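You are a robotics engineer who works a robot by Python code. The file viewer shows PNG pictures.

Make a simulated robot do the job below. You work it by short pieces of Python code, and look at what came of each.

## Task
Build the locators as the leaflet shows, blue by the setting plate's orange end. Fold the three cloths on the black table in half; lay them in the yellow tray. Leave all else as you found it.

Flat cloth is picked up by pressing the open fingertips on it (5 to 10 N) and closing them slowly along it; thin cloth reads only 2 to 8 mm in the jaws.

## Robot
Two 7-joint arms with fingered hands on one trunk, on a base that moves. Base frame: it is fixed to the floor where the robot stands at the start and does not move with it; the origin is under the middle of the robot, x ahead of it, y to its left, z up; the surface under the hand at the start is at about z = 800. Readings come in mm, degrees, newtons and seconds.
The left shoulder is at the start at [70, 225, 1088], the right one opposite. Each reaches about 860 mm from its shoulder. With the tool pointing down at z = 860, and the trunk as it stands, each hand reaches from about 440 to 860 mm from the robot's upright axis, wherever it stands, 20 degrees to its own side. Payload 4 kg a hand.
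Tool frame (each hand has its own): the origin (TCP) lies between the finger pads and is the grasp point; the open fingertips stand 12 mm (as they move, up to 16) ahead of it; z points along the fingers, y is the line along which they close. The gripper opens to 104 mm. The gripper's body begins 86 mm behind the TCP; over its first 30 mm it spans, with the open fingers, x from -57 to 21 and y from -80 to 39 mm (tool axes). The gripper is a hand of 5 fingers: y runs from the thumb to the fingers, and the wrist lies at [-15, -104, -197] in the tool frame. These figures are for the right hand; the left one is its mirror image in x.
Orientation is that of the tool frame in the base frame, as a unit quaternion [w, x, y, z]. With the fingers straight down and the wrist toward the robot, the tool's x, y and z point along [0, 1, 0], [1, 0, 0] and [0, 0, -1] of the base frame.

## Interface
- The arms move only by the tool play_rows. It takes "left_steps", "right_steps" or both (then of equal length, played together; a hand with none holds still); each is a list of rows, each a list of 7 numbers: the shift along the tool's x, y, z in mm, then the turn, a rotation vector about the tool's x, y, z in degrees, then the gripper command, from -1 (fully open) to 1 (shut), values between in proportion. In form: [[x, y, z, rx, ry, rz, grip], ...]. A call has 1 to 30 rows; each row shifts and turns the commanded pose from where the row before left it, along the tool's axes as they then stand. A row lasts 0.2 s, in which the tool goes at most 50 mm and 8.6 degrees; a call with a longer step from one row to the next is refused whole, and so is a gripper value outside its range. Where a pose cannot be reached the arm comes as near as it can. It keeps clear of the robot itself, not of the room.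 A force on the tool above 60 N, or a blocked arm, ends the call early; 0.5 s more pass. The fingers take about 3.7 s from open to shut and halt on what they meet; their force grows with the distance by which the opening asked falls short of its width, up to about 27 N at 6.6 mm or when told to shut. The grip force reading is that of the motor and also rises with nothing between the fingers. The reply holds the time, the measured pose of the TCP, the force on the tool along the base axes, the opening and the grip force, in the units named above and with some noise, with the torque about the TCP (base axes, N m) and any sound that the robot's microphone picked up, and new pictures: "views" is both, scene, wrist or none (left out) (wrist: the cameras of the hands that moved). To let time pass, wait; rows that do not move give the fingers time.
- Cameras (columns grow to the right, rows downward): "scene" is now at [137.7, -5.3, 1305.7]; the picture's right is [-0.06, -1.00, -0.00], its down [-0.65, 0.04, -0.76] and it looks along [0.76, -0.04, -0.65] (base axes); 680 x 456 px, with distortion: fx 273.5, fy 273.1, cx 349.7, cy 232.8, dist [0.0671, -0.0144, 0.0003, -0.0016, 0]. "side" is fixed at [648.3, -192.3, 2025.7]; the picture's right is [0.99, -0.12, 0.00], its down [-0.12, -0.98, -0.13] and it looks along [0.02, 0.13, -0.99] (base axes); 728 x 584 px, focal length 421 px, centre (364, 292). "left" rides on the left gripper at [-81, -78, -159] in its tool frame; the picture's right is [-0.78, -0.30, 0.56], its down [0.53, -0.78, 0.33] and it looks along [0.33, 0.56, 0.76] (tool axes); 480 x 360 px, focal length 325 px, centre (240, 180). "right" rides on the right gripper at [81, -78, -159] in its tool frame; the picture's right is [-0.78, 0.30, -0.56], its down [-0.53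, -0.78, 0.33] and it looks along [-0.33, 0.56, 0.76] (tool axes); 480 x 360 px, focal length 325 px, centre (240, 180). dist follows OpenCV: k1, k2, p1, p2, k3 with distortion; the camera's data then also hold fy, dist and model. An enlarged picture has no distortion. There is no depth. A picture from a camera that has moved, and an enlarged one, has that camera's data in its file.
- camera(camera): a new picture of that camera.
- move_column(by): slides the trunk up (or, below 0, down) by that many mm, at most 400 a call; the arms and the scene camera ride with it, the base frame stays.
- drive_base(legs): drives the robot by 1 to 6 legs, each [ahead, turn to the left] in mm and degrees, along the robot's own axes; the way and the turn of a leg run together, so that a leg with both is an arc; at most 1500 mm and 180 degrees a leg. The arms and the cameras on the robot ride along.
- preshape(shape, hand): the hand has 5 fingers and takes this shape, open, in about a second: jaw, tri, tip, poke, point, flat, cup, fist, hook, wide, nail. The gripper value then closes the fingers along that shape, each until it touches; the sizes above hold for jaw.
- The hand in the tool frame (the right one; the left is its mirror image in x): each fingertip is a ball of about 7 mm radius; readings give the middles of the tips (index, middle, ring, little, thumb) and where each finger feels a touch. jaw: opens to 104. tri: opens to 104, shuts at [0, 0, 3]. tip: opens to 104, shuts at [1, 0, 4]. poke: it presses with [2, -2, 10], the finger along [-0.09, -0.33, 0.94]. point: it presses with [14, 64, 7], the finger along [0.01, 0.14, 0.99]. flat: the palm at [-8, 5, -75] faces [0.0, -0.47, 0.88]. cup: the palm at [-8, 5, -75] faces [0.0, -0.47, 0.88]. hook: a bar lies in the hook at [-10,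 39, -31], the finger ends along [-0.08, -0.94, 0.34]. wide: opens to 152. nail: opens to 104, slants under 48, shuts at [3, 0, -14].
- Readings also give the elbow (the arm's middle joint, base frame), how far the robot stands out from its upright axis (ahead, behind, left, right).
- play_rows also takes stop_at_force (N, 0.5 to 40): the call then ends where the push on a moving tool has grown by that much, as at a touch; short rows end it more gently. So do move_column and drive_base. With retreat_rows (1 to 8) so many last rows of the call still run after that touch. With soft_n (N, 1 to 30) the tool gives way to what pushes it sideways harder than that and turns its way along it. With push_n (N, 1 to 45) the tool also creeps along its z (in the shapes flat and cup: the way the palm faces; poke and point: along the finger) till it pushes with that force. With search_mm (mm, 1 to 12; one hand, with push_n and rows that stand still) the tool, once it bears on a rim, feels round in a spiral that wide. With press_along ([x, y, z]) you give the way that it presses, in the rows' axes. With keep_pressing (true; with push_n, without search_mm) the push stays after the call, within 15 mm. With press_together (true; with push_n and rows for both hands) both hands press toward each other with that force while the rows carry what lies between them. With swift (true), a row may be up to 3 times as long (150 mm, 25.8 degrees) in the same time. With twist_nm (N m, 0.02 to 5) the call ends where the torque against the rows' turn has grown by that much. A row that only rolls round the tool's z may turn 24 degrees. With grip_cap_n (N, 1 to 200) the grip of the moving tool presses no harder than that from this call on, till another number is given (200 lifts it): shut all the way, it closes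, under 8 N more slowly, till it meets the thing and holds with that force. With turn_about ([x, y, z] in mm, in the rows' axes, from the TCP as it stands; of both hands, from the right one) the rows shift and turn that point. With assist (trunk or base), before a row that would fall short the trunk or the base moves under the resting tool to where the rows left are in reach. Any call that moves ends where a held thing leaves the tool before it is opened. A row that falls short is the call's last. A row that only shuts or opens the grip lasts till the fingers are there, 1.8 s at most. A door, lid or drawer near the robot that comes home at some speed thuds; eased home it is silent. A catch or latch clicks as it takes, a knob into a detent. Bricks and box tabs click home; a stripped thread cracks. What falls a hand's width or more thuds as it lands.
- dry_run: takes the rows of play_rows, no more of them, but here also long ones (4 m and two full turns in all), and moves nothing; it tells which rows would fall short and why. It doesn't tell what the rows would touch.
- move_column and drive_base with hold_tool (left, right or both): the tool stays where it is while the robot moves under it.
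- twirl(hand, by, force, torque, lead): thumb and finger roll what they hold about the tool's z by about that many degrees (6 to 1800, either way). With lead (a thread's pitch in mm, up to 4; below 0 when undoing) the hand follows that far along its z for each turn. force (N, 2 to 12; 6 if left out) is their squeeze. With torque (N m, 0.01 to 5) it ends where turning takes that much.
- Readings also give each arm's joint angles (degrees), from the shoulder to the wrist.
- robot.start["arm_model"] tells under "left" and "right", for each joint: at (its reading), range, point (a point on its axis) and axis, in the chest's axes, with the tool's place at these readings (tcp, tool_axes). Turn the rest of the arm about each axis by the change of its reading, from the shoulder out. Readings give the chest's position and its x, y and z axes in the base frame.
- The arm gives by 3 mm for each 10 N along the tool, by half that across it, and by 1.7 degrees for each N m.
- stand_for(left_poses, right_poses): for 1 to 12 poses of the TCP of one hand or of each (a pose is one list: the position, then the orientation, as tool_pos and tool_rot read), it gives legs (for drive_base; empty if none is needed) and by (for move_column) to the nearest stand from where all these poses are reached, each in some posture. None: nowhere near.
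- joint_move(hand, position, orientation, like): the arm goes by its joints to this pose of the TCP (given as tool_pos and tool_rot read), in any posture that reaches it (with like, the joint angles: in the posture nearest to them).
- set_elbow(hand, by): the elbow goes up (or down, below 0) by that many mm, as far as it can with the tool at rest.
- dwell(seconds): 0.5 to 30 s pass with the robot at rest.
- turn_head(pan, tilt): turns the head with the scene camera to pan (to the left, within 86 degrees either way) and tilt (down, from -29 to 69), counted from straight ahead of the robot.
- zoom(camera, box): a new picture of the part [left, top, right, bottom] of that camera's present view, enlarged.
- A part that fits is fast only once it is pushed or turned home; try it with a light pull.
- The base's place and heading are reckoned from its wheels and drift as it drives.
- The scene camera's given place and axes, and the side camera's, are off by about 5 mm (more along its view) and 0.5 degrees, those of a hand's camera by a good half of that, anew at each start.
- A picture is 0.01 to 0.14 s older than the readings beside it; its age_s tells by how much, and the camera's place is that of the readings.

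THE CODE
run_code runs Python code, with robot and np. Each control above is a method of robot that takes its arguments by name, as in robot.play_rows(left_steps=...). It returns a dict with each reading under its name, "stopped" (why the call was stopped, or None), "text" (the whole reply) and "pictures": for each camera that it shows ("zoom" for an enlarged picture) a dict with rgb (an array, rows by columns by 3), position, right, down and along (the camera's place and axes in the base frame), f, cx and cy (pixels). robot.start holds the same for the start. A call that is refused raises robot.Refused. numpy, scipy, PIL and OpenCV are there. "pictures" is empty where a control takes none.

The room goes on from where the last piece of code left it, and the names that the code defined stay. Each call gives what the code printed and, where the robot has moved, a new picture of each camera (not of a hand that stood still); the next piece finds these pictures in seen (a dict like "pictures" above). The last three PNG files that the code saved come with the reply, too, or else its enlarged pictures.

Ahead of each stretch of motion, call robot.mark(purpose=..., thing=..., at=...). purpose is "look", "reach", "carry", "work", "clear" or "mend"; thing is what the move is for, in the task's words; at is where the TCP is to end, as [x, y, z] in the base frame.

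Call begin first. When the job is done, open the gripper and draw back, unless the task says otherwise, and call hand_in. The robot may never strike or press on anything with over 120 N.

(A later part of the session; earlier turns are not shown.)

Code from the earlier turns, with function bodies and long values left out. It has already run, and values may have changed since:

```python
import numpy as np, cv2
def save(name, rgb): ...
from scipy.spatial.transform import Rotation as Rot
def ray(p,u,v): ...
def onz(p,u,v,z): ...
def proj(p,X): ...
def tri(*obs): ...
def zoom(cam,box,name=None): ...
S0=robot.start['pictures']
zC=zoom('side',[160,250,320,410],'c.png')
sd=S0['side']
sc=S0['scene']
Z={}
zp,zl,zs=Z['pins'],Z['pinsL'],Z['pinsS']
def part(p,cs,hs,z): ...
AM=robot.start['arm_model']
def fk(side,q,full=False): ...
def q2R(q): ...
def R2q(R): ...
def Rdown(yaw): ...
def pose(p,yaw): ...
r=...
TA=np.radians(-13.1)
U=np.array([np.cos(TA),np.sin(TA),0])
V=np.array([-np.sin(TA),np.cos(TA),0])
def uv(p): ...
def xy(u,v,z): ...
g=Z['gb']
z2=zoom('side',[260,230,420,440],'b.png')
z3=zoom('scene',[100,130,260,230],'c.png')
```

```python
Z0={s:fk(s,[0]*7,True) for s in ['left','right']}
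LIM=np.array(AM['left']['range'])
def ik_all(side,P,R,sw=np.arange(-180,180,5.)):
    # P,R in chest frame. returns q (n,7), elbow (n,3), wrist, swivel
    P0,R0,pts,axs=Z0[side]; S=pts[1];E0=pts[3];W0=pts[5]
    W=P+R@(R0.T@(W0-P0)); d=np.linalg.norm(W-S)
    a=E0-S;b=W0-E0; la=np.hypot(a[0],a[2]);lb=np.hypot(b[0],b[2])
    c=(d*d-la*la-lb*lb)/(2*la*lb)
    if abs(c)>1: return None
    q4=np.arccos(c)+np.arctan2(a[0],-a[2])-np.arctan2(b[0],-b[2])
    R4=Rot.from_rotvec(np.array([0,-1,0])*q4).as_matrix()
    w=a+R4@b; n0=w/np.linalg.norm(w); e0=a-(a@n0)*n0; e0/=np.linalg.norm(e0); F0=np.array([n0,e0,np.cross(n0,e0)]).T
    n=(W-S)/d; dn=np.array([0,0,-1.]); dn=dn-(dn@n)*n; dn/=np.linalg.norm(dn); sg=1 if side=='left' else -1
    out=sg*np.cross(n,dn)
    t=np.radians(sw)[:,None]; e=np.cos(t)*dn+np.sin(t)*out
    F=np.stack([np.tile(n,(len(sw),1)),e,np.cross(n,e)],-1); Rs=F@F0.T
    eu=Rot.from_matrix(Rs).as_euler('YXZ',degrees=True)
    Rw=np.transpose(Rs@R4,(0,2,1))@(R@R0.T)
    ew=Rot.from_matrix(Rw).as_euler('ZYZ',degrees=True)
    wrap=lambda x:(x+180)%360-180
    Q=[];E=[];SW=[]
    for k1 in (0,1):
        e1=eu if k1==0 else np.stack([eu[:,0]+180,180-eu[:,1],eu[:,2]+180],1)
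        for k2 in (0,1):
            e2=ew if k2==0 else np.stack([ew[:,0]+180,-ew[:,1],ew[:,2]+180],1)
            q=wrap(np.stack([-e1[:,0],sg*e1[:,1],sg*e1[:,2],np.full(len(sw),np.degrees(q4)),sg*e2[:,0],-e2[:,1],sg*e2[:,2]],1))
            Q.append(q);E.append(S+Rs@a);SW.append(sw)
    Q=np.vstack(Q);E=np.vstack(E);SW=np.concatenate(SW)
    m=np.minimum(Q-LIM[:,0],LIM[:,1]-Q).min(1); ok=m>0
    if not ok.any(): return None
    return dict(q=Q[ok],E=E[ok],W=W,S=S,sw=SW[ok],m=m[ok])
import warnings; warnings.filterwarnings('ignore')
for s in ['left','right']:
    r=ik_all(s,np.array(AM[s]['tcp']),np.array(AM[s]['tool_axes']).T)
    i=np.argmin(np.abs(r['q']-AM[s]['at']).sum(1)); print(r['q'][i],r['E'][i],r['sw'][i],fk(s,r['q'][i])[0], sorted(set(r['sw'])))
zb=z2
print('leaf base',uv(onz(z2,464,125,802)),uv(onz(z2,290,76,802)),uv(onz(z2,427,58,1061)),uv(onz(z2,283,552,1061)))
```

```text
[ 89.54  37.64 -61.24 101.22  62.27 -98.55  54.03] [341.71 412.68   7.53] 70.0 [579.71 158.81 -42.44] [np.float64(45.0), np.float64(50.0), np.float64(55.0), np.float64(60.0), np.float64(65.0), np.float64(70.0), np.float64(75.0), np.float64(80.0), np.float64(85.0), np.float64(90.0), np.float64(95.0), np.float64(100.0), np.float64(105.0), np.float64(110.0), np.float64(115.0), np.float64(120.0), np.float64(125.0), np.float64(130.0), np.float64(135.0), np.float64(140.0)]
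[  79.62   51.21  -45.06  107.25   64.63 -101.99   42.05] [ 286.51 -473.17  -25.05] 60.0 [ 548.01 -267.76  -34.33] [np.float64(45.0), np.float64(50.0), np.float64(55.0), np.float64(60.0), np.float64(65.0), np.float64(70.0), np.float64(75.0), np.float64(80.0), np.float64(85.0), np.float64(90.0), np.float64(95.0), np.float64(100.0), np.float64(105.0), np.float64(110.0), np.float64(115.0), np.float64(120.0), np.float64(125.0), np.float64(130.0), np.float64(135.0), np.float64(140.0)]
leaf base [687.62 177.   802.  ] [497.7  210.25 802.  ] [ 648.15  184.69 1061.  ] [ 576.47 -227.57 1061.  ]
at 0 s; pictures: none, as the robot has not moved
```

```python
# table frame (u,v,z)
LA=np.array([497,211,800.]);LT=np.array([648,186,1063.]);LT2=np.array([577,-229,1063.]);LB=LA+LT2-LT
LP=np.array([LA+(LT-LA)*a+(LB-LA)*b for a in np.linspace(0,1,16) for b in np.linspace(0,1,22)])
def segd(A,B,P):
    A=np.atleast_2d(A);B=np.atleast_2d(B);A,B=np.broadcast_arrays(A,B)
    d=(B-A)[:,None,:];w=P[None]-A[:,None,:]
    t=np.clip((w*d).sum(-1)/np.maximum((d*d).sum(-1),1e-9),0,1)
    return np.linalg.norm(w-t[...,None]*d,axis=-1).min(1)
def Rz(a): return Rot.from_euler('z',a,degrees=True).as_matrix()
def hand_caps(side):
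    m=np.array([1 if side=='right' else -1,1,1.])
    return [(np.array([-15,-104,-197.])*m,np.array([-17,-20,-100.])*m,45),(np.array([-17,-20,-100.])*m,np.array([-17,30,-60.])*m,42),
            (np.array([88,-90,-175.])*m,np.array([0,-85,-170.])*m,26),(np.array([0,-45,-70.])*m,np.array([0,-35,-10.])*m,14)]
def boxd(P,lo,hi): return np.linalg.norm(np.maximum(np.maximum(lo-P,P-hi),0),axis=-1)
TRUNK=(np.array([-150,-150,-200.]),np.array([150,150,130.]))
def evalpose(side,stand,P,R,swr=(10,150)):
    u0,v0,h,zc=stand; Rb=Rz(h); c=np.array([u0,v0,zc])
    Pc=Rb.T@(P-c);Rc=Rb.T@R
    r=ik_all(side,Pc,Rc,np.arange(swr[0],swr[1]+1,10.))
    if r is None: return None
    L=(LP-c)@Rb
    hc=min(segd(Pc+Rc@a,Pc+Rc@b,L)[0]-rr for a,b,rr in hand_caps(side))
    hs=min(boxd(Pc+Rc@a,*TRUNK)-rr for a,b,rr in hand_caps(side))
    ca=np.minimum(segd(r['E'],r['W'],L)-48,segd(r['S'],r['E'],L)-58)
    t=np.linspace(0,1,6)[:,None,None]
    cs=boxd(r['E'][None]*(1-t)+r['W']*t,*TRUNK).min(0)-48
    ct=r['E'][:,2]+zc-58-850
    r['leaf']=np.minimum(ca,hc);r['self']=np.minimum(cs,hs);r['tab']=ct
    r['score']=np.minimum.reduce([r['leaf'],r['self']+10,r['tab'],r['m']*3,(r['q'][:,3]-15)*3])
    return r
def best(side,stand,P,yaw):
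    r=evalpose(side,stand,np.array(P,float),Rdown(yaw))
    if r is None: return -99,None
    i=np.argmax(r['score']); return r['score'][i],(r['sw'][i],r['q'][i].round(0),round(r['leaf'][i]),round(r['self'][i]))
PARTS={'red':([587,-308,808],-22.8),'b1':([701,-316,812],88.8),'blue':([773,-363,808],87),'yellow':([840,-80,808],95.3),'b2':([859,-206,812],-1.6),'green':([888,843,808],23.6),'b3':([871,696,812],119.1),'b4':([884,564,812],60.5)}
SLOT=[[283,96,830],[283,16,830],[283,-64,830],[283,-144,830]]
def report(side,stand,names,slots=(0,3)):
    for n in names:
        P,a=PARTS[n]; print(n,[(int((a+k*90+180)%360-180),'L' if k%2==0 else 'W',int(best(side,stand,P,a+k*90)[0])) for k in range(4)])
    for s in slots: print('slot',s,[(y,int(best(side,stand,SLOT[s],y)[0])) for y in (0,90,180,-90)])
report('right',(0,0,13.4,1088),['red','b1','blue','yellow','b2'])
import itertools,time
t0=time.time();res=[]
for st in itertools.product([0,50,100,150],[-400,-300,-200,-100,0],[0,20,40,60],[1088,1188,1288]):
    s=min(best('right',st,PARTS['yellow'][0],5.3)[0],60)
    if s<10: continue
    s2=min(best('right',st,PARTS['blue'][0],-3)[0],best('right',st,PARTS['b1'][0],-1)[0],best('right',st,SLOT[0],90)[0],best('right',st,SLOT[3],90)[0])
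    res.append((min(s,s2),st,s,s2,best('right',st,PARTS['b2'][0],88.4)[0],best('right',st,PARTS['b2'][0],-1.6)[0],best('right',st,PARTS['red'][0],67.2)[0],best('right',st,SLOT[3],0)[0]))
res.sort(key=lambda x:-x[0])
for x in res[:30]: print(x[1],np.round([x[0],*x[2:]]))
print(time.time()-t0)
```

```text
red [(-22, 'L', -19), (67, 'W', 102), (157, 'L', 43), (-112, 'W', -24)]
b1 [(88, 'L', 13), (178, 'W', -99), (-91, 'L', 0), (-1, 'W', 43)]
blue [(87, 'L', -99), (177, 'W', -99), (-93, 'L', -99), (-3, 'W', 114)]
yellow [(95, 'L', -99), (-174, 'W', -99), (-84, 'L', -99), (5, 'W', -36)]
b2 [(-1, 'L', -36), (88, 'W', -99), (178, 'L', -99), (-91, 'W', -99)]
slot 0 [(0, 4), (90, 19), (180, 100), (-90, 38)]
slot 3 [(0, -99), (90, -99), (180, 28), (-90, -99)]
(100, -400, 60, 1288) [ 43.  55.  43.  53. 107.  80.  48.]
(150, -400, 60, 1288) [ 43.  60.  43. 125. 122.  61.  28.]
(100, -300, 40, 1288) [ 32.  40.  32. -99.  94.  93.  18.]
(50, -300, 60, 1288) [ 26.  46.  26. -99.  84.  93.  30.]
(50, -200, 40, 1288) [ 24.  28.  24. -99.  65. 102.   6.]
(100, -300, 60, 1288) [ 23.  60.  23.  83. 105.  82.  24.]
(150, -300, 40, 1288) [ 23.  60.  23.  94. 113.  71.   6.]
(150, -300, 60, 1288) [ 23.  60.  23. 144. 120.  59.  10.]
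(150, -200, 40, 1288) [ 23.  60.  23. 111. 107.  77. -10.]
(150, -200, 20, 1288) [ 23.  45.  23. -99.  91.  95. -12.]
(100, 0, 20, 1288) [ 22.  32.  22. -99.  46. 102. -99.]
(100, -200, 40, 1288) [21. 56. 21. 13. 90. 98.  6.]
(0, -200, 60, 1288) [ 19.  27.  19. -99.  50.  97.   7.]
(100, -100, 20, 1288) [ 19.  29.  19. -99.  57. 102. -99.]
(150, 0, 0, 1288) [ 18.  18.  22. -99.  37. 102.   8.]
(50, -100, 40, 1288) [ 17.  35.  17. -99.  56. 102. -99.]
(150, -100, 20, 1288) [ 16.  54.  16. -99.  80. 102. -99.]
(50, 0, 40, 1288) [ 15.  30.  15. -99.  45. 102. -99.]
(50, -200, 60, 1288) [ 15.  52.  15. -99.  76.  90.   5.]
(100, -400, 60, 1188) [ 15.  60.  15. 118. 116.  36.  51.]
(50, -400, 60, 1188) [14. 29. 14. 29. 98. 61. 54.]
(100, -400, 40, 1088) [ 13.  44.  13.  70. 114.  37.  17.]
(0, 0, 40, 1288) [ 11.  11.  30. -99.  12. 102. -99.]
(0, 0, 60, 1288) [  3.  25.   3. -99.  24.  86. -99.]
(0, -100, 60, 1288) [  2.  28.   2. -99.  43.  92. -99.]
(150, 0, 20, 1288) [  2.  49.   2. -99.  65. 102. -99.]
(150, -400, 60, 1188) [  0.  60.   0. 171. 127.  14.  27.]
(50, -300, 40, 1188) [-12.  10. -12. -99.  83.  77.   1.]
(100, -300, 40, 1188) [-16.  49. -16.  81. 104.  50. -37.]
(150, -400, 40, 1088) [-16.  60. -16. 138. 123.  12. -99.]
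1.4902210235595703
at 0 s; pictures: none, as the robot has not moved
```

```python
def colclear(st):
    u0,v0,h,_=st
    return 173-max((Rz(h)@np.array([x,y,0]))[0]+u0 for x in (-230,-80) for y in (-95,95))
def legclear(st): return min(np.hypot(st[0]-210,st[1]+430),np.hypot(st[0]-210,st[1]-930))-270
TGT={'blue':0,'red':1,'green':2,'yellow':3,'b1':1,'b2':3,'b3':0,'b4':2}
def partscore(side,st,n,slot=None):
    P,a=PARTS[n]; s=TGT[n] if slot is None else slot; out=[]
    for g in (0,1):
        pk=max((best(side,st,P,a+g*90+k*180)[0],int((a+g*90+k*180+180)%360-180)) for k in (0,1))
        if pk[0]<-50: out.append((-99,'LW'[g],None,None)); continue
        pl=max((best(side,st,SLOT[s],g*90-k*180)[0],g*90-k*180) for k in (0,1))
        out.append((int(min(pk[0],pl[0])),'LW'[g],(int(pk[0]),pk[1]),(int(pl[0]),pl[1])))
    return max(out,key=lambda x:x[0])
t0=time.time();res=[]
for st in itertools.product([-50,0,50,100,140],[-200,-130,-60,0,80],[0,15,30,45,60,75,90],[1088,1190,1290,1390]):
    if legclear(st)<30 or colclear(st)<30: continue
    y=partscore('right',st,'yellow')
    if y[0]<10: continue
    o=[y]+[partscore('right',st,n) for n in ['blue','red','b1','b2']]
    res.append((min(x[0] for x in o),st,o))
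res.sort(key=lambda x:-x[0])
for x in res[:20]: print(x)
print(time.time()-t0)
```

```text
(53, (100, -130, 60, 1390), [(53, 'W', (67, 5), (53, -90)), (98, 'W', (98, -3), (104, 90)), (85, 'W', (85, 67), (94, -90)), (90, 'L', (113, 88), (90, -180)), (82, 'L', (91, -1), (82, -180))])
(52, (100, -130, 45, 1390), [(52, 'W', (55, 5), (52, -90)), (107, 'W', (116, -3), (107, 90)), (97, 'W', (102, 67), (97, 90)), (99, 'L', (121, 88), (99, -180)), (81, 'L', (81, -1), (93, -180))])
(52, (140, -130, 30, 1390), [(52, 'W', (52, 5), (78, 90)), (100, 'W', (116, -3), (100, 90)), (102, 'W', (102, 67), (104, 90)), (92, 'L', (142, 88), (92, -180)), (81, 'L', (81, -1), (101, -180))])
(46, (50, -130, 60, 1390), [(46, 'W', (46, 5), (74, -90)), (99, 'W', (99, -3), (103, 90)), (93, 'W', (102, 67), (93, -90)), (54, 'L', (54, 88), (106, -180)), (65, 'L', (65, -1), (89, -180))])
(45, (100, -60, 45, 1390), [(45, 'W', (58, 5), (45, -90)), (100, 'W', (112, -3), (100, 90)), (83, 'W', (102, 67), (83, 90)), (83, 'L', (83, 88), (98, -180)), (75, 'L', (75, -1), (84, -180))])
(45, (100, -60, 60, 1390), [(45, 'W', (66, 5), (45, -90)), (82, 'L', (82, -93), (90, -180)), (83, 'W', (89, 67), (83, -90)), (59, 'L', (59, 88), (98, -180)), (80, 'L', (82, -1), (80, -180))])
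(43, (50, -130, 75, 1390), [(48, 'W', (48, 5), (78, -90)), (78, 'W', (78, -3), (102, -90)), (86, 'W', (86, 67), (111, -90)), (43, 'W', (43, -1), (111, -90)), (60, 'L', (60, -1), (86, -180))])
(43, (50, -60, 60, 1390), [(44, 'W', (44, 5), (70, -90)), (85, 'W', (85, -3), (95, -90)), (92, 'W', (102, 67), (92, -90)), (43, 'W', (43, -1), (92, -90)), (54, 'L', (54, -1), (87, -180))])
(43, (100, 0, 45, 1390), [(49, 'W', (54, 5), (49, -90)), (86, 'W', (95, -3), (86, 90)), (77, 'W', (102, 67), (77, 90)), (43, 'W', (43, -1), (77, 90)), (71, 'L', (71, -1), (82, -180))])
(43, (140, 80, 30, 1390), [(53, 'W', (53, 5), (55, -90)), (81, 'W', (84, -3), (81, 90)), (65, 'L', (65, 157), (92, -180)), (43, 'W', (43, -1), (59, -90)), (62, 'L', (62, -1), (84, -180))])
(40, (100, 0, 30, 1390), [(40, 'W', (40, 5), (63, -90)), (97, 'W', (102, -3), (97, 90)), (82, 'W', (102, 67), (82, 90)), (43, 'W', (43, -1), (82, 90)), (53, 'L', (53, -1), (89, -180))])
(40, (140, -130, 30, 1290), [(40, 'L', (40, 95), (48, -180)), (55, 'L', (131, 87), (55, -180)), (51, 'L', (67, 157), (51, -180)), (51, 'L', (164, 88), (51, -180)), (48, 'L', (88, -1), (48, -180))])
(39, (140, -60, 30, 1390), [(39, 'W', (58, 5), (39, -90)), (105, 'W', (116, -3), (105, 90)), (92, 'W', (102, 67), (92, 90)), (98, 'L', (117, 88), (98, -180)), (78, 'L', (78, -1), (89, -180))])
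(38, (50, -130, 45, 1290), [(38, 'W', (40, 5), (38, -90)), (73, 'L', (76, -93), (73, -180)), (75, 'W', (102, 67), (75, -90)), (68, 'W', (68, 178), (75, -90)), (45, 'L', (63, -1), (45, -180))])
(38, (140, 0, 30, 1390), [(38, 'W', (55, 5), (38, -90)), (97, 'W', (110, -3), (97, 90)), (81, 'W', (102, 67), (81, 90)), (81, 'L', (81, 88), (100, -180)), (69, 'L', (69, -1), (82, -180))])
(37, (100, -60, 30, 1390), [(37, 'W', (37, 5), (78, 90)), (106, 'W', (116, -3), (106, 90)), (92, 'W', (102, 67), (92, 90)), (72, 'L', (72, 88), (105, -180)), (59, 'L', (59, -1), (95, -180))])
(36, (100, -130, 30, 1290), [(36, 'W', (44, 5), (36, -90)), (67, 'L', (92, -93), (67, -180)), (61, 'L', (67, 157), (61, -180)), (61, 'L', (164, 88), (61, -180)), (55, 'L', (74, -1), (55, -180))])
(35, (100, -130, 45, 1290), [(35, 'L', (47, 95), (35, -180)), (64, 'L', (102, 87), (64, -180)), (72, 'W', (93, 67), (72, -90)), (72, 'W', (107, 178), (72, -90)), (35, 'L', (82, -1), (35, -180))])
(35, (100, 80, 30, 1390), [(35, 'W', (35, 5), (62, -90)), (55, 'W', (55, -3), (82, 90)), (77, 'W', (102, 67), (77, 90)), (43, 'W', (43, -1), (77, 90)), (41, 'L', (41, -1), (90, -180))])
(34, (0, -200, 75, 1290), [(34, 'W', (34, 5), (40, -90)), (84, 'W', (96, -3), (84, -90)), (91, 'W', (91, 67), (96, -90)), (83, 'L', (91, 88), (83, -180)), (43, 'L', (51, -1), (43, -180))])
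4.241308927536011
at 0 s; pictures: none, as the robot has not moved
```

```python
t0=time.time();res=[]
for st in itertools.product([-50,0,50,100,140],[250,325,400,475,550,625],[-105,-90,-75,-60,-45,-30],[1088,1190,1290,1390]):
    if legclear(st)<30 or colclear(st)<30: continue
    y=partscore('left',st,'green')
    if y[0]<-10: continue
    o=[y]+[partscore('left',st,n,s) for n,s in [('b3',0),('b4',1)]]
    res.append((min(x[0] for x in o),st,o))
res.sort(key=lambda x:-x[0])
for x in res[:12]: print(x)
print(time.time()-t0)
print('pins')
res=[]
for st in itertools.product([0,50,100,140],[-60,0,80,160,250,325,400],[-75,-60,-45,-30,-15,0,15,30],[1190,1290,1390]):
    if legclear(st)<30 or colclear(st)<30: continue
    a=[max((int(best('left',st,[828,v,830],y)[0]),y) for y in (-30,0,30)) for v in (182,332)]
    if min(a)[0]<10: continue
    b=[max((int(best('left',st,np.array(SLOT[s])+[0,0,35],y)[0]),y) for y in (-135,-90,-45,0)) for s in (0,3)]
    res.append((min(a+b)[0],st,a,b))
res.sort(key=lambda x:-x[0])
for x in res[:15]: print(x)
```

```text
(73, (100, 400, -60, 1088), [(80, 'L', (87, 23), (80, -180)), (73, 'W', (77, 29), (73, 90)), (75, 'L', (122, 60), (75, -180))])
(72, (100, 400, -60, 1190), [(81, 'L', (81, 23), (90, -180)), (72, 'W', (115, 29), (72, 90)), (85, 'L', (150, 60), (85, -180))])
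(66, (50, 475, -75, 1088), [(66, 'L', (66, 23), (102, -180)), (69, 'W', (69, 29), (72, 90)), (88, 'L', (113, 60), (88, -180))])
(64, (50, 475, -60, 1088), [(64, 'L', (110, 23), (64, -180)), (65, 'L', (65, -60), (100, -180)), (110, 'W', (126, -29), (110, -90))])
(63, (0, 550, -75, 1088), [(63, 'L', (63, 23), (69, 0)), (69, 'W', (98, 29), (69, -90)), (112, 'W', (112, -29), (122, -90))])
(61, (100, 550, -60, 1088), [(61, 'W', (87, 113), (61, -90)), (105, 'L', (105, -60), (106, -180)), (96, 'W', (124, -29), (96, -90))])
(56, (0, 625, -90, 1088), [(56, 'L', (56, 23), (72, 0)), (74, 'W', (74, 29), (80, -90)), (93, 'L', (93, 60), (123, -180))])
(56, (100, 475, -60, 1088), [(56, 'L', (86, 23), (56, -180)), (93, 'L', (107, -60), (93, -180)), (101, 'W', (103, -29), (101, -90))])
(52, (50, 550, -75, 1088), [(52, 'L', (74, 23), (52, 0)), (86, 'L', (86, -60), (102, -180)), (111, 'L', (126, 60), (111, -180))])
(51, (100, 325, -45, 1088), [(65, 'L', (72, 23), (65, -180)), (51, 'W', (120, 29), (51, 90)), (84, 'L', (100, 60), (84, -180))])
(47, (50, 550, -75, 1190), [(47, 'L', (93, 23), (47, 0)), (86, 'W', (93, 29), (86, -90)), (129, 'L', (143, 60), (129, -180))])
(45, (50, 400, -60, 1088), [(45, 'L', (45, 23), (102, -180)), (77, 'W', (99, 29), (77, 90)), (85, 'L', (129, 60), (85, -180))])
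0.8611810207366943
pins
(57, (0, 250, -30, 1190), [(57, -30), (107, -30)], [(63, -135), (70, -90)])
(57, (0, 325, -60, 1290), [(57, -30), (112, -30)], [(65, -135), (136, -135)])
(57, (0, 325, -45, 1190), [(57, -30), (112, -30)], [(64, -135), (92, -90)])
(57, (0, 400, -75, 1290), [(57, -30), (112, -30)], [(69, -135), (136, -135)])
(57, (0, 400, -60, 1190), [(57, -30), (112, -30)], [(67, -135), (121, -90)])
(57, (0, 400, -60, 1290), [(57, -30), (112, -30)], [(99, -135), (110, -90)])
(57, (50, 250, -60, 1390), [(57, -30), (103, -30)], [(80, -135), (134, -135)])
(57, (50, 325, -75, 1390), [(57, -30), (112, -30)], [(83, -135), (136, -135)])
(57, (50, 325, -60, 1390), [(57, -30), (112, -30)], [(104, -135), (114, -90)])
(57, (50, 325, -45, 1290), [(57, -30), (112, -30)], [(84, -135), (72, -90)])
(57, (50, 400, -75, 1290), [(57, -30), (112, -30)], [(59, -135), (128, -135)])
(57, (50, 400, -75, 1390), [(57, -30), (112, -30)], [(108, -135), (132, -90)])
(57, (50, 400, -60, 1190), [(57, -30), (112, -30)], [(68, 0), (106, -90)])
(57, (50, 400, -60, 1290), [(57, -30), (112, -30)], [(89, -135), (97, -90)])
(57, (100, 160, -60, 1390), [(57, -30), (112, -30)], [(58, -135), (122, -135)])
at 0 s; pictures: none, as the robot has not moved
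```

```python
res=[]
for st in itertools.product([0,30,60,100],[-200,-130,-60,0,80],[-90,-80,-70,-60,-45],[1190,1290,1340,1390,1430]):
    if legclear(st)<30 or colclear(st)<30: continue
    y=partscore('left',st,'yellow')
    if y[0]<0: continue
    o=[y]+[partscore('left',st,n) for n in ['blue','red','b1','b2']]
    res.append((min(x[0] for x in o),st,o))
res.sort(key=lambda x:-x[0])
for x in res[:12]: print(x)
def detail(side,st,names):
    print(side,st)
    for n in names:
        P,a=PARTS[n]
        for k in range(4):
            s,d=best(side,st,P,a+k*90)
            if s>0: print('  ',n,int((a+k*90+180)%360-180),'LW'[k%2],int(s),d)
    for s_ in range(4):
        for y in (0,90,180,-90):
            s,d=best(side,st,SLOT[s_],y)
            if s>0: print('   slot',s_,y,int(s),d)
detail('right',(120,-60,35,1390),['blue','red','yellow','b1','b2'])
detail('left',(60,500,-65,1120),['green','b3','b4'])
```

```text
(23, (100, -60, -60, 1390), [(52, 'W', (52, 5), (78, -90)), (23, 'W', (33, -3), (23, 90)), (48, 'W', (48, 67), (56, 90)), (44, 'L', (44, -91), (80, -180)), (70, 'L', (70, -1), (100, -180))])
(19, (100, -130, -45, 1340), [(41, 'W', (41, 5), (46, -90)), (19, 'L', (19, -93), (25, -180)), (39, 'W', (39, 67), (47, 90)), (44, 'L', (44, -91), (52, -180)), (61, 'L', (61, -1), (69, -180))])
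(17, (60, 0, -70, 1340), [(43, 'W', (43, 5), (70, 90)), (17, 'W', (17, -3), (46, 90)), (50, 'W', (50, 67), (50, 90)), (44, 'L', (44, -91), (53, -180)), (55, 'L', (55, -1), (80, -180))])
(17, (100, -130, -60, 1390), [(50, 'W', (50, 5), (58, 90)), (17, 'L', (42, -93), (17, -180)), (38, 'W', (54, 67), (38, 90)), (21, 'L', (59, 88), (21, -180)), (77, 'L', (77, -1), (85, -180))])
(17, (100, 0, -60, 1290), [(63, 'L', (73, -84), (63, -180)), (17, 'L', (48, -93), (17, -180)), (24, 'W', (35, 67), (24, 90)), (22, 'L', (44, -91), (22, -180)), (60, 'L', (60, -1), (63, -180))])
(17, (100, 0, -60, 1340), [(74, 'L', (74, -84), (89, -180)), (17, 'W', (17, -3), (42, 90)), (37, 'W', (37, 67), (37, 90)), (44, 'L', (44, -91), (51, -180)), (64, 'L', (64, -1), (89, -180))])
(16, (60, 0, -70, 1290), [(51, 'L', (51, -84), (54, -180)), (16, 'W', (23, -3), (16, 90)), (25, 'W', (41, 67), (25, 90)), (24, 'L', (42, -91), (24, -180)), (53, 'L', (53, -1), (54, -180))])
(15, (30, -130, -60, 1390), [(22, 'W', (22, 5), (84, 90)), (15, 'W', (24, -3), (15, -90)), (55, 'W', (55, 67), (77, 90)), (34, 'L', (34, -91), (39, -180)), (26, 'L', (26, -1), (97, -180))])
(15, (60, -130, -60, 1430), [(30, 'W', (30, 5), (91, 90)), (16, 'W', (30, -3), (16, -90)), (62, 'W', (62, 67), (104, 90)), (41, 'L', (41, -91), (45, -180)), (15, 'L', (15, -1), (105, -180))])
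(15, (60, -130, -45, 1340), [(27, 'W', (27, 5), (59, 90)), (15, 'W', (16, -3), (15, -90)), (42, 'W', (42, 67), (50, 90)), (31, 'L', (31, -91), (59, -180)), (42, 'L', (42, -1), (76, -180))])
(15, (100, -130, -45, 1390), [(40, 'W', (40, 5), (77, -90)), (15, 'W', (23, -3), (15, -90)), (50, 'W', (50, 67), (66, 90)), (44, 'L', (44, -91), (83, -180)), (55, 'L', (55, -1), (99, -180))])
(14, (0, -130, -60, 1340), [(14, 'W', (14, 5), (74, 90)), (15, 'W', (16, -3), (15, -90)), (47, 'W', (49, 67), (47, 90)), (25, 'L', (25, -91), (29, -180)), (23, 'L', (23, -1), (75, -180))])
right (120, -60, 35, 1390)
   blue -93 L 84 (np.float64(140.0), array([  55.,   52., -119.,   48.,   79.,  -59.,  144.]), 84, 289)
   blue -3 W 116 (np.float64(100.0), array([-13.,  58., -18.,  68.,  23., -22.,  63.]), 117, 303)
   red 67 W 102 (np.float64(40.0), array([-22.,  13.,  46.,  83.,  63., -74., -89.]), 102, 144)
   red 157 L 67 (np.float64(80.0), array([  -8.,   49.,   -9.,   66.,   80.,  -89., -143.]), 68, 274)
   yellow 5 W 54 (np.float64(130.0), array([  61.,   40., -122.,   55.,   28.,  -27.,  110.]), 55, 262)
   b1 88 L 102 (np.float64(50.0), array([  -2.,   38.,   22.,   49.,   77.,  -77., -108.]), 119, 243)
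   b1 178 W 20 (np.float64(30.0), array([  30.,   34.,    9.,   22., -156.,  100.,   -3.]), 38, 226)
   b1 -91 L 41 (np.float64(140.0), array([  62.,   55., -128.,   73., -110.,   62.,  -15.]), 42, 301)
   b1 -1 W 43 (np.float64(20.0), array([-11.,   7.,  44.,  86.,  19., -46., -11.]), 43, 129)
   b2 -1 L 73 (np.float64(130.0), array([  53.,   52., -111.,   54.,   27.,  -22.,  105.]), 73, 288)
   slot 0 0 31 (np.float64(70.0), array([  45.,  -10., -130.,   91., -151.,  104.,  -18.]), 130, 67)
   slot 0 90 105 (np.float64(10.0), array([ -6.,  23., -64., 107.,  -4., -48.,  14.]), 159, 95)
   slot 0 180 92 (np.float64(30.0), array([ 16.,  13., -65.,  88.,  57., -81., -88.]), 92, 103)
   slot 0 -90 40 (np.float64(70.0), array([  45.,   -9., -112.,   71.,   74.,  -96., -141.]), 131, 99)
   slot 1 0 20 (np.float64(70.0), array([  46.,   -6., -140.,  102., -149.,  106.,   -5.]), 114, 58)
   slot 1 90 89 (np.float64(10.0), array([-13.,  35., -63., 114.,  -8., -41.,  19.]), 147, 100)
   slot 1 180 99 (np.float64(30.0), array([  6.,  23., -60., 101.,  54., -82., -91.]), 109, 107)
   slot 1 -90 65 (np.float64(70.0), array([  45.,    1., -117.,   88.,   71.,  -93., -132.]), 90, 100)
   slot 2 0 8 (np.float64(10.0), array([  13.,   23., -111.,  109.,  -18., -112.,  141.]), 91, 92)
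   slot 2 90 78 (np.float64(10.0), array([-14.,  49., -71., 118., -22., -35.,  38.]), 135, 117)
   slot 2 180 103 (np.float64(40.0), array([ -1.,  36., -59., 109.,  55., -77., -93.]), 110, 112)
   slot 2 -90 64 (np.float64(70.0), array([  45.,    9., -124.,  101.,   66.,  -89., -125.]), 65, 85)
   slot 3 90 15 (np.float64(130.0), array([-61.,  -2.,   7., 118.,  52., -49., -92.]), 124, 29)
   slot 3 180 87 (np.float64(40.0), array([ -26.,   35.,  -34.,  115.,   48.,  -84., -109.]), 109, 125)
   slot 3 -90 42 (np.float64(60.0), array([  40.,   21., -125.,  110.,   55.,  -91., -122.]), 42, 76)
left (60, 500, -65, 1120)
   green 23 L 91 (np.float64(150.0), array([  55.,  113., -117.,   58.,  120.,  -19.,   31.]), 416, 339)
   b3 119 L 44 (np.float64(110.0), array([ 47.,  83., -69.,  30.,  78., -99., 130.]), 370, 352)
   b3 -60 L 83 (np.float64(50.0), array([-36.,  61.,  75.,  43.,  84., -81., -72.]), 411, 325)
   b3 29 W 100 (np.float64(140.0), array([ 39., 114., -90.,  82.,  69., -35.,  92.]), 413, 338)
   b4 60 L 135 (np.float64(130.0), array([-20., 102., -20.,  72.,  77., -70., 118.]), 297, 352)
   b4 -29 W 116 (np.float64(130.0), array([ 48., 108., -90.,  76., 123., -19., -11.]), 344, 347)
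   slot 0 0 63 (np.float64(120.0), array([ 103.,    1., -120.,   99.,  -94.,   94.,  -19.]), 146, 198)
   slot 0 90 58 (np.float64(120.0), array([  98.,    1., -121.,   69.,  131.,  -95., -147.]), 155, 209)
   slot 0 180 101 (np.float64(100.0), array([  89.,   31., -104.,   93.,  123.,  -56.,  -68.]), 101, 243)
   slot 0 -90 65 (np.float64(70.0), array([ 60.,  34., -76., 122.,  36., -80.,  58.]), 123, 161)
   slot 1 0 52 (np.float64(120.0), array([  99.,   -5., -119.,   78.,   85.,  -93.,  147.]), 134, 197)
   slot 1 90 20 (np.float64(130.0), array([  91.,  -16., -130.,   31.,  -44.,  107.,   15.]), 143, 185)
   slot 1 180 110 (np.float64(100.0), array([  87.,   18., -103.,   70.,  -51.,   63.,  103.]), 110, 239)
   slot 1 -90 112 (np.float64(100.0), array([  89.,   25., -106.,  105.,   49.,  -57.,   71.]), 112, 218)
   slot 2 0 32 (np.float64(90.0), array([  82.,  -12.,  -95.,   49.,   56., -104.,  125.]), 123, 186)
   slot 2 180 53 (np.float64(40.0), array([ 69.,  -5., -45.,  33.,  77., -92., -86.]), 117, 185)
   slot 2 -90 115 (np.float64(100.0), array([  88.,   16., -104.,   85.,   57.,  -52.,   59.]), 117, 234)
   slot 3 -90 80 (np.float64(90.0), array([ 82.,   4., -94.,  58.,  63., -51.,  39.]), 115, 210)
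at 0 s; pictures: none, as the robot has not moved
```

```python
save('a.png',cv2.resize(S0['side']['rgb'],None,fx=1.5,fy=1.5,interpolation=cv2.INTER_CUBIC))
# wall top: side (541,0),(513,584) ; scene (0,32),(340,50),(520,52)
for u_ in (1000,1050,1100,1150,1200,1300):
    out=[]
    for p,px in ((sd,(541,0)),(sd,(513,584)),(sc,(0,32)),(sc,(340,49))):
        o,d=ray(p,*px); t=(u_-o@U)/(d@U); out.append((o+d*t)[2])
    print(u_,np.round(out))
g=Z['gb']
def thick(p,top,bot,zt=798):
    B=onz(p,*bot,zt); o,d=ray(p,*top); t=((B-o)[:2]@d[:2])/(d[:2]@d[:2]); return (o+d*t)[2]-zt
print('green',thick(g,(326,126),(322,140)),'b3',thick(g,(326,348),(322,363)),thick(z3,(187,245),(190,262)),thick(z3,(318,260),(323,277)))
z4=zoom('scene',[500,215,580,315],'b.png')
z5=zoom('right',[160,90,290,200],'c.png')
```

```text
1000 [1146. 1168. 1190. 1192.]
1050 [1011. 1036. 1183. 1186.]
1100 [ 875.  904. 1176. 1179.]
1150 [ 740.  772. 1169. 1173.]
1200 [ 605.  640. 1163. 1166.]
1300 [ 334.  376. 1149. 1153.]
green 14.252580282185136 b3 17.578196856697332 13.750372126121192 14.383594898446063
at 0 s; pictures: a.png, b.png, c.png
```

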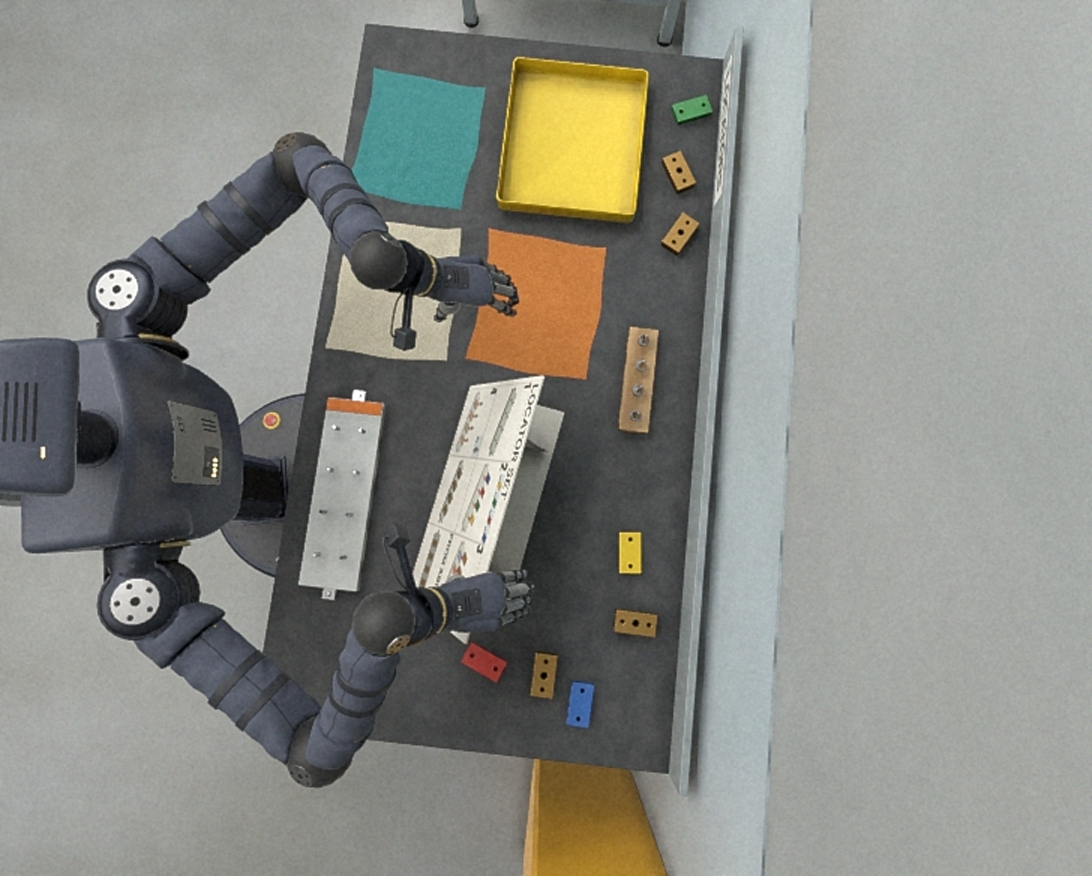

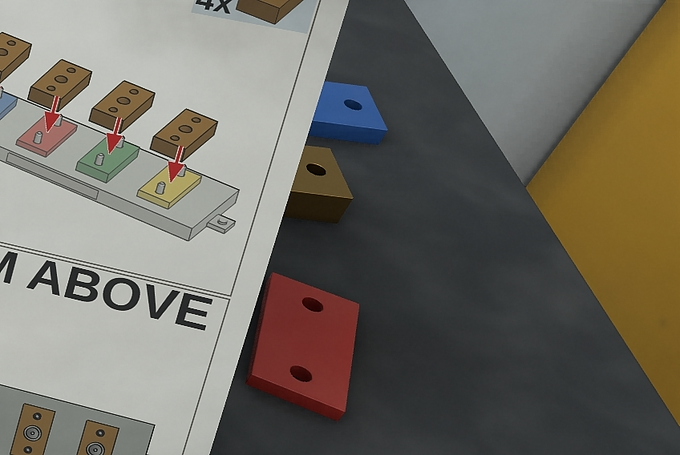

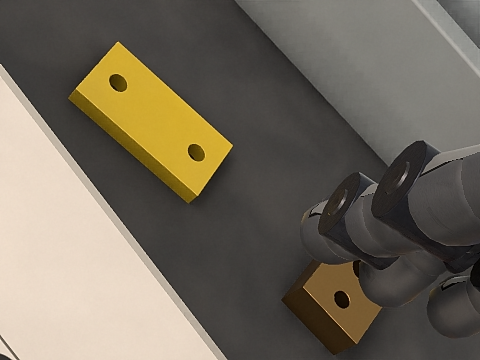

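```python
print('red',thick(z4,(345,411),(339,421)),thick(z4,(250,372),(246,384)),'b1',thick(z4,(352,197),(342,222)),'blue',thick(z4,(388,129),(382,143)),'yel',thick(z5,(69,96),(77,110)), thick(z5,(194,191),(190,204)))
res=[]
for st in itertools.product([0,20,40],[400,440,480,520,560],[-90,-80,-70,-60],[1088,1140,1190]):
    a=best('left',st,[888,843,808],23.6); a2=best('left',st,[880,840,900],23.6); b=best('left',st,SLOT[2],180); c=best('left',st,SLOT[2],0); d=best('left',st,[283,-64,900],180)
    res.append((min(a[0],a2[0],b[0],d[0]),st,a,b,int(c[0])))
res.sort(key=lambda x:-x[0])
for x in res[:10]: print(int(x[0]),x[1],int(x[2][0]),x[2][1][:2],int(x[3][0]),x[3][1][:2],x[4])
```

```text
red 7.434803028119518 8.237273064428791 b1 17.774877433026518 blue 10.313762529838755 yel 4.245749022680684 8.880584657247027
75 (40, 440, -60, 1088) 75 (np.float64(50.0), array([-40.,  64.,  80.,  40.,  44., -59.,   9.])) 93 (np.float64(90.0), array([ 85.,   8., -92.,  55., 124., -76., -80.])) 43
75 (40, 480, -70, 1088) 81 (np.float64(130.0), array([  78.,  119., -120.,   43.,  115.,  -32.,   16.])) 114 (np.float64(100.0), array([  89.,   18., -101.,   56.,  -47.,   71.,   98.])) 61
66 (40, 480, -70, 1140) 66 (np.float64(10.0), array([-25.,  56., 108.,  37.,  14., -59.,  -6.])) 111 (np.float64(80.0), array([ 75.,  16., -81.,  52., 113., -76., -81.])) 59
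60 (40, 520, -80, 1140) 62 (np.float64(10.0), array([-37.,  52., 123.,  36.,  14., -59.,  -6.])) 112 (np.float64(80.0), array([ 74.,  26., -79.,  53., 113., -76., -81.])) 72
56 (40, 520, -70, 1088) 87 (np.float64(150.0), array([  56.,  116., -118.,   53.,  129.,  -23.,   23.])) 56 (np.float64(40.0), array([ 72.,   1., -42.,  34.,  77., -96., -85.])) 50
56 (40, 440, -60, 1140) 56 (np.float64(10.0), array([ -9.,  61.,  90.,  34.,  14., -58.,  -6.])) 89 (np.float64(90.0), array([ 80.,   7., -93.,  51., 122., -73., -84.])) 41
56 (40, 520, -80, 1088) 56 (np.float64(130.0), array([  81.,  128., -123.,   42.,  116.,  -33.,   15.])) 114 (np.float64(100.0), array([  89.,   28., -101.,   56.,  -47.,   71.,   98.])) 61
54 (40, 560, -80, 1088) 60 (np.float64(140.0), array([  71.,  127., -124.,   52.,  115.,  -27.,   28.])) 58 (np.float64(50.0), array([ 73.,  13., -49.,  35.,  87., -93., -84.])) 63
52 (40, 480, -60, 1088) 108 (np.float64(120.0), array([  77.,  111., -108.,   51.,   94.,  -36.,   32.])) 52 (np.float64(60.0), array([ 77.,  -5., -63.,  33.,  97., -90., -85.])) 27
49 (20, 560, -80, 1088) 67 (np.float64(130.0), array([  80.,  125., -122.,   43.,  110.,  -33.,   24.])) 49 (np.float64(40.0), array([ 73.,  12., -38.,  31.,  77., -97., -87.])) 66
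at 0 s; pictures: none, as the robot has not moved
```

```python
from scipy.interpolate import CubicSpline, PchipInterpolator
from scipy.spatial.transform import Slerp
ST=dict(robot.start)
def upd(r):
    for k,v in r.items():
        if k not in ('pictures',): ST[k]=v
    return r
def cur(side): return np.array(ST[side+'_tool_pos'],float), q2R(ST[side+'_tool_rot'])
def brief(r,side=None):
    print('stopped:',r['stopped'],'t',r.get('time_s'))
    for s in ([side] if side else ['left','right']):
        p,R=cur(s); print(s,p,'yaw %.1f'%np.degrees(np.arctan2(R[1,1],R[0,1])),'z',R[:,2].round(3),'F',ST[s+'_wrist_force'],'w',ST[s+'_gripper_width'],'f',ST[s+'_finger_force'],'q',ST[s+'_joint angles'],'el',ST[s+'_elbow'])
def G(w,full=104.): return float(np.clip(1-2*w/full,-1,1))
def torows(p0,R0,Ps,Rs,gs):
    rows=[];p,R=p0,R0
    for P,Rn,g in zip(Ps,Rs,gs):
        rows.append([float(x) for x in R.T@(P-p)]+[float(x) for x in Rot.from_matrix(R.T@Rn).as_rotvec(degrees=True)]+[float(g)]); p,R=P,Rn
    return rows
def path(p0,R0,g0,wps,vmax=44,wmax=7.8,n=None,ease=0.25):
    # wps: list of (pos,R,grip); smooth pass through them
    P=np.array([p0]+[w[0] for w in wps],float); Rs=[R0]+[w[1] for w in wps]; g=np.array([g0]+[w[2] for w in wps],float)
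    c=[max(np.linalg.norm(P[i+1]-P[i])/vmax,np.degrees(Rot.from_matrix(Rs[i].T@Rs[i+1]).magnitude())/wmax,1e-3) for i in range(len(wps))]
    s=np.concatenate([[0],np.cumsum(c)]); fp=PchipInterpolator(s,P) if len(P)>2 else (lambda t: P[0]+(P[1]-P[0])*(np.asarray(t)/s[-1])[:,None])
    sl=Slerp(s,Rot.from_matrix(np.array(Rs)))
    N=n or max(1,int(np.ceil(s[-1]))+1)
    while True:
        k=(np.arange(N)+0.5)/N; v=np.minimum(1,0.35+0.65*np.minimum(k,1-k)*N/2.5) if ease else np.ones(N)
        t=np.clip(np.cumsum(v)/v.sum()*s[-1],0,s[-1])
        Ps=fp(t);Rm=sl(t).as_matrix();gs=np.interp(t,s,g)
        rows=torows(p0,R0,Ps,Rm,gs); a=np.array(rows)
        if n or (np.linalg.norm(a[:,:3],axis=1).max()<=min(49,vmax*1.1) and np.linalg.norm(a[:,3:6],axis=1).max()<=8.4): return rows,Ps,Rm
        N+=1
GR={'left':-1.,'right':-1.}
def play(side,rows,**kw):
    r=None
    for i in range(0,len(rows),30):
        r=upd(robot.play_rows(**{side+'_steps':rows[i:i+30]},**kw))
        if r['stopped']: break
    GR[side]=rows[-1][6]; return r
def dry(side,rows):
    if len(rows)>30:
        p,R=np.zeros(3),np.eye(3);Ps=[];Rs=[]
        for x in rows:
            p=p+R@np.array(x[:3]);R=R@Rot.from_rotvec(x[3:6],degrees=True).as_matrix();Ps.append(p);Rs.append(R)
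        idx=np.unique(np.linspace(0,len(rows)-1,30).round().astype(int))
        rows=torows(np.zeros(3),np.eye(3),[Ps[i] for i in idx],[Rs[i] for i in idx],[rows[i][6] for i in idx])
    return robot.dry_run(**{side+'_steps':rows})['text']
def mark(purpose,thing,at): robot.mark(purpose=purpose,thing=thing,at=[float(x) for x in at])
mark('reach','green shim',[1056,619,806])
r=upd(robot.move_column(by=70)); brief(r)
r=upd(robot.drive_base(legs=[[0,-103.4],[-620,0],[0,30]])); print(r['text'])
```

```text
stopped: None t 1.5
left [ 580.9  158.6 1113.4] yaw -0.0 z [-0. -0. -1.] F [0.7, -2.3, -3.2] w 103.6 f 0.1 q [89.9, 37.8, -61.9, 101.2, 62.6, -98.1, 54.3] el [341.0, 414.0, 1167.0]
right [ 549.5 -267.8 1122.1] yaw -0.2 z [-0.  0. -1.] F [1.5, 0.0, 0.8] w 103.6 f 0.0 q [79.0, 50.9, -44.4, 107.2, 64.2, -102.3, 41.8] el [288.0, -472.0, 1130.0]
time_s: 10.9
left_tool_pos: [465.2, 125.7, 1114.7]
left_tool_rot: [-0.001, 0.986, 0.167, -0.001]
left_wrist_force: [-0.8, -2.2, -2.6]
left_ft_torque: [0.11, -0.22, 0.08]
left_gripper_width: 103.6
left_finger_force: 0.1
left_shape: jaw
left_fingertips: [[-6.0, 57.9, 2.3], [11.7, 58.9, 4.2], [27.8, 60.0, -0.1], [42.8, 57.3, -18.7], [0.0, -59.3, 3.2]]
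left_joint angles: [89.9, 37.8, -61.8, 101.3, 62.6, -98.2, 54.3]
left_elbow: [628.0, 435.0, 1167.0]
right_tool_pos: [52.4, 14.8, 1122.9]
right_tool_rot: [-0.001, 0.986, 0.166, 0.0]
right_wrist_force: [-0.6, -1.3, -0.1]
right_ft_torque: [0.2, -0.18, -0.02]
right_gripper_width: 103.6
right_finger_force: 0.0
right_shape: jaw
right_fingertips: [[5.7, 57.9, 3.2], [-10.2, 59.1, 3.3], [-27.8, 59.3, 0.1], [-43.3, 57.0, -18.8], [0.3, -59.7, 2.0]]
right_joint angles: [79.1, 50.8, -44.2, 107.2, 64.2, -102.4, 41.8]
right_elbow: [-225.0, 194.0, 1130.0]
trunk travel left (down, up): [-653.0, 287.0]
robot x, y, heading: [126.7, 620.9, -70.7]
stands out: [660.0, 270.0, 490.0, 550.0]
chest position: [125.1, 621.1, 1157.9]
chest axes: [[0.3288, -0.9444, -0.0001], [0.9444, 0.3288, 0.0006], [-0.0006, -0.0003, 1.0]]
head pan, tilt: [-3.4, 40.6]
at 11 s; pictures: scene, right, left, side
```

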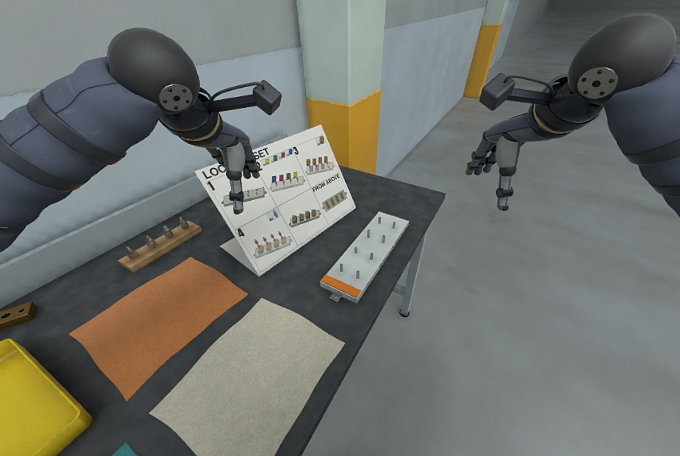

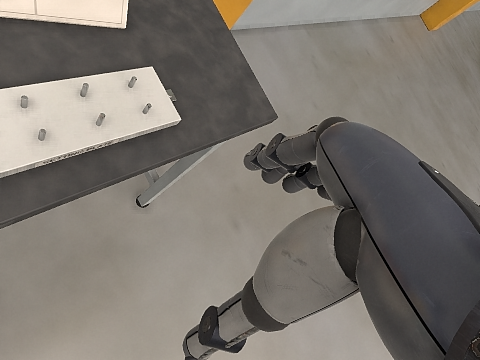

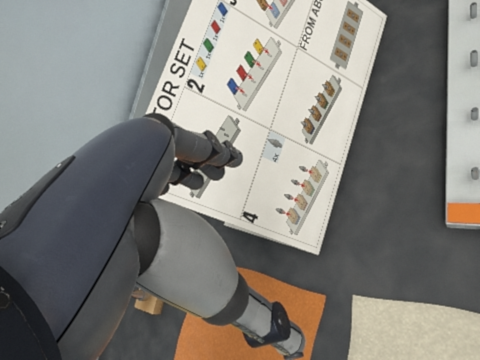

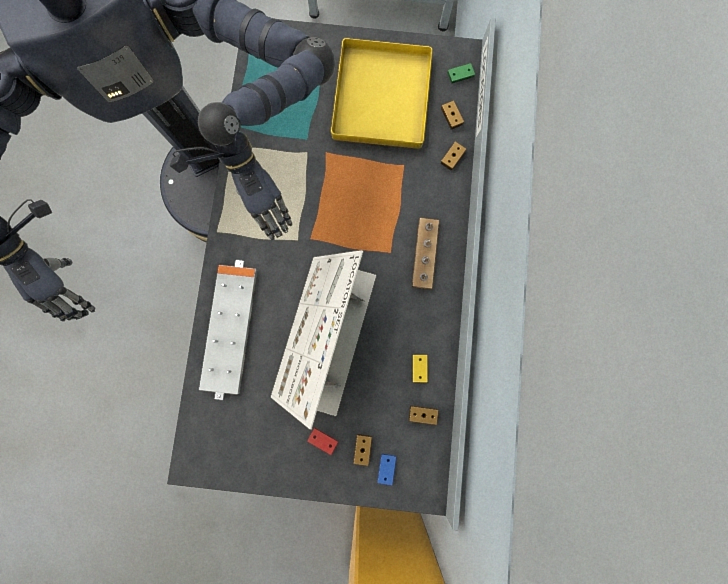

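```python
from scipy.optimize import least_squares
S1=dict(seen)
print('foot',uv(onz(S1['right'],141,204,0)),uv(onz(S1['scene'],405,316,0)), 'corner',uv(onz(S1['side'],168,484,798)))
z1=zoom('scene',[300,195,440,310],'a.png')
z2=zoom('scene',[0,200,260,420],'b.png')
z3=zoom('side',[180,250,300,410],'c.png')
```

```text
foot [ 212.38 -423.95    0.  ] [ 201.26 -407.37    0.  ] corner [ 173.62 -468.    798.  ]
at 11 s; pictures: a.png, b.png, c.png
```

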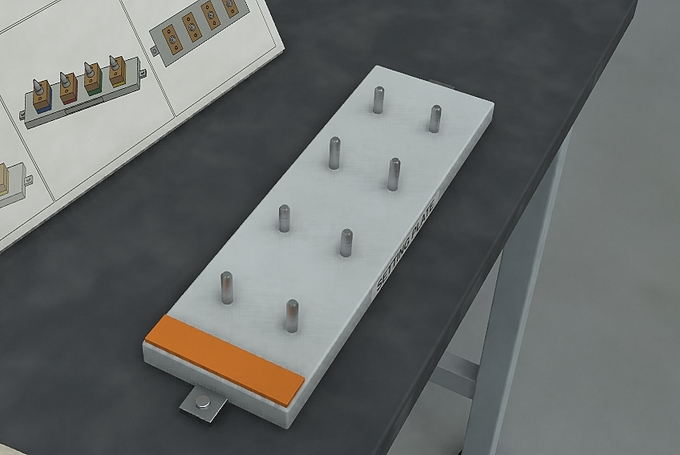

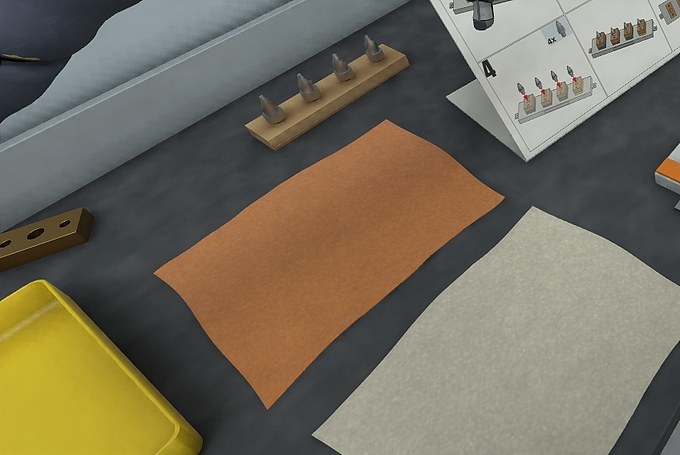

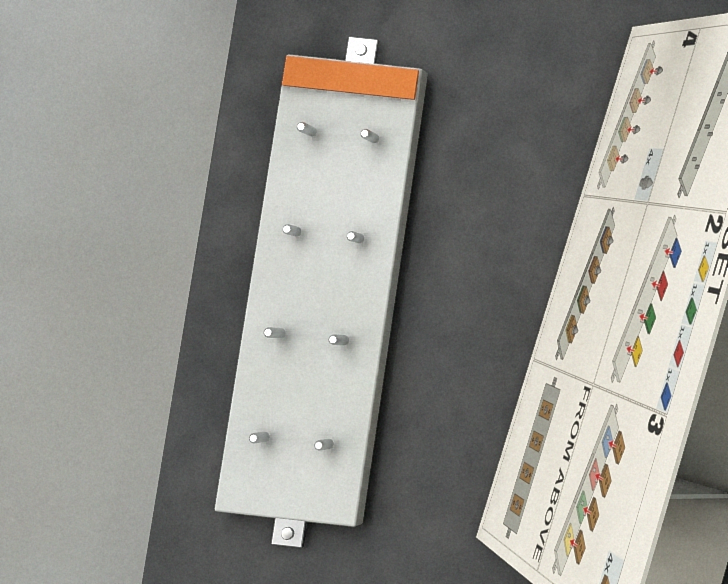

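```python
zcl=zoom('side',[200,130,420,270],'a.png')
LM={'d0f':[321.24,24.2,843.5],'d0n':[272.37,35.28,843.5],'d3f':[266.64,-209.48,843.3],'d3n':[217.92,-198.31,843.3],'orf':[361.1,74.75,820.1],'orn':[257.65,98.67,820.6],'pin1':[881.7,136.7,859],'b4':[988.8,348.9,816]}
obs=[(z1,226.5,274,LM['d0f']),(z1,292.5,302,LM['d0n']),(z1,379,88,LM['d3f']),(z1,436,107,LM['d3n']),(z1,146,341,LM['orf']),(z1,288,407,LM['orn']),(z2,261,96,LM['pin1']),(z2,35,234,onz(Z['gb'],334.5,485.5,816))]
for p,u,v,X in obs: print(np.array(X), onz(p,u,v,X[2])-X)
```

```text
[321.24  24.2  843.5 ] [ 0.44 -4.45  0.  ]
[272.37  35.28 843.5 ] [ 0.92 -3.64  0.  ]
[ 266.64 -209.48  843.3 ] [-3.33  0.86  0.  ]
[ 217.92 -198.31  843.3 ] [-2.71  1.8   0.  ]
[361.1   74.75 820.1 ] [ 0.53 -4.68  0.  ]
[257.65  98.67 820.6 ] [ 1.56 -3.25  0.  ]
[881.7 136.7 859. ] [  3.59 -15.52   0.  ]
[990.53 351.44 816.  ] [  7.23 -13.35   0.  ]
at 11 s; pictures: a.png
```

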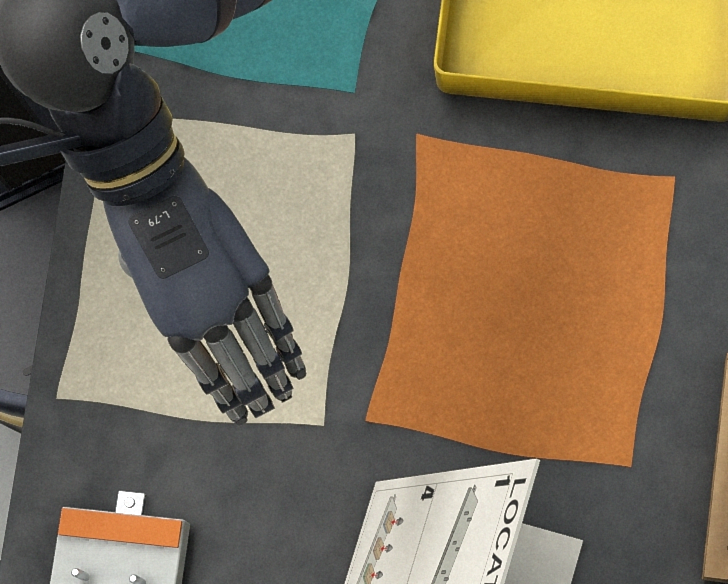

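```python
def go(side,wps,check=True,show=True,**kw):
    p,R=cur(side)
    pk={k:kw.pop(k) for k in ('vmax','wmax','n','ease') if k in kw}
    rows,Ps,Rm=path(p,R,GR[side],wps,**pk)
    if check:
        t=dry(side,rows)
        if not t.startswith('every row'):
            print('DRY:',t); return None
    r=play(side,rows,**kw)
    if show: print(len(rows),'rows'); brief(r,side)
    return r
def A(*x): return np.array(x,float)
mark('reach','green shim',[1067,604,812])
r=go('left',[(A(820,430,1070),Rdown(-25),G(100)),(A(1025,597,900),Rdown(9.6),G(90))])
```

```text
19 rows
stopped: None t 15.2
left [1026.3  596.5  899.3] yaw 9.4 z [ 0.  0. -1.] F [-1.3, -2.8, -1.4] w 88.7 f 0.0 q [65.0, 97.5, -82.9, 64.2, 67.8, -52.8, 60.8] el [666.0, 756.0, 1170.0]
at 15 s; pictures: scene, left, side
```

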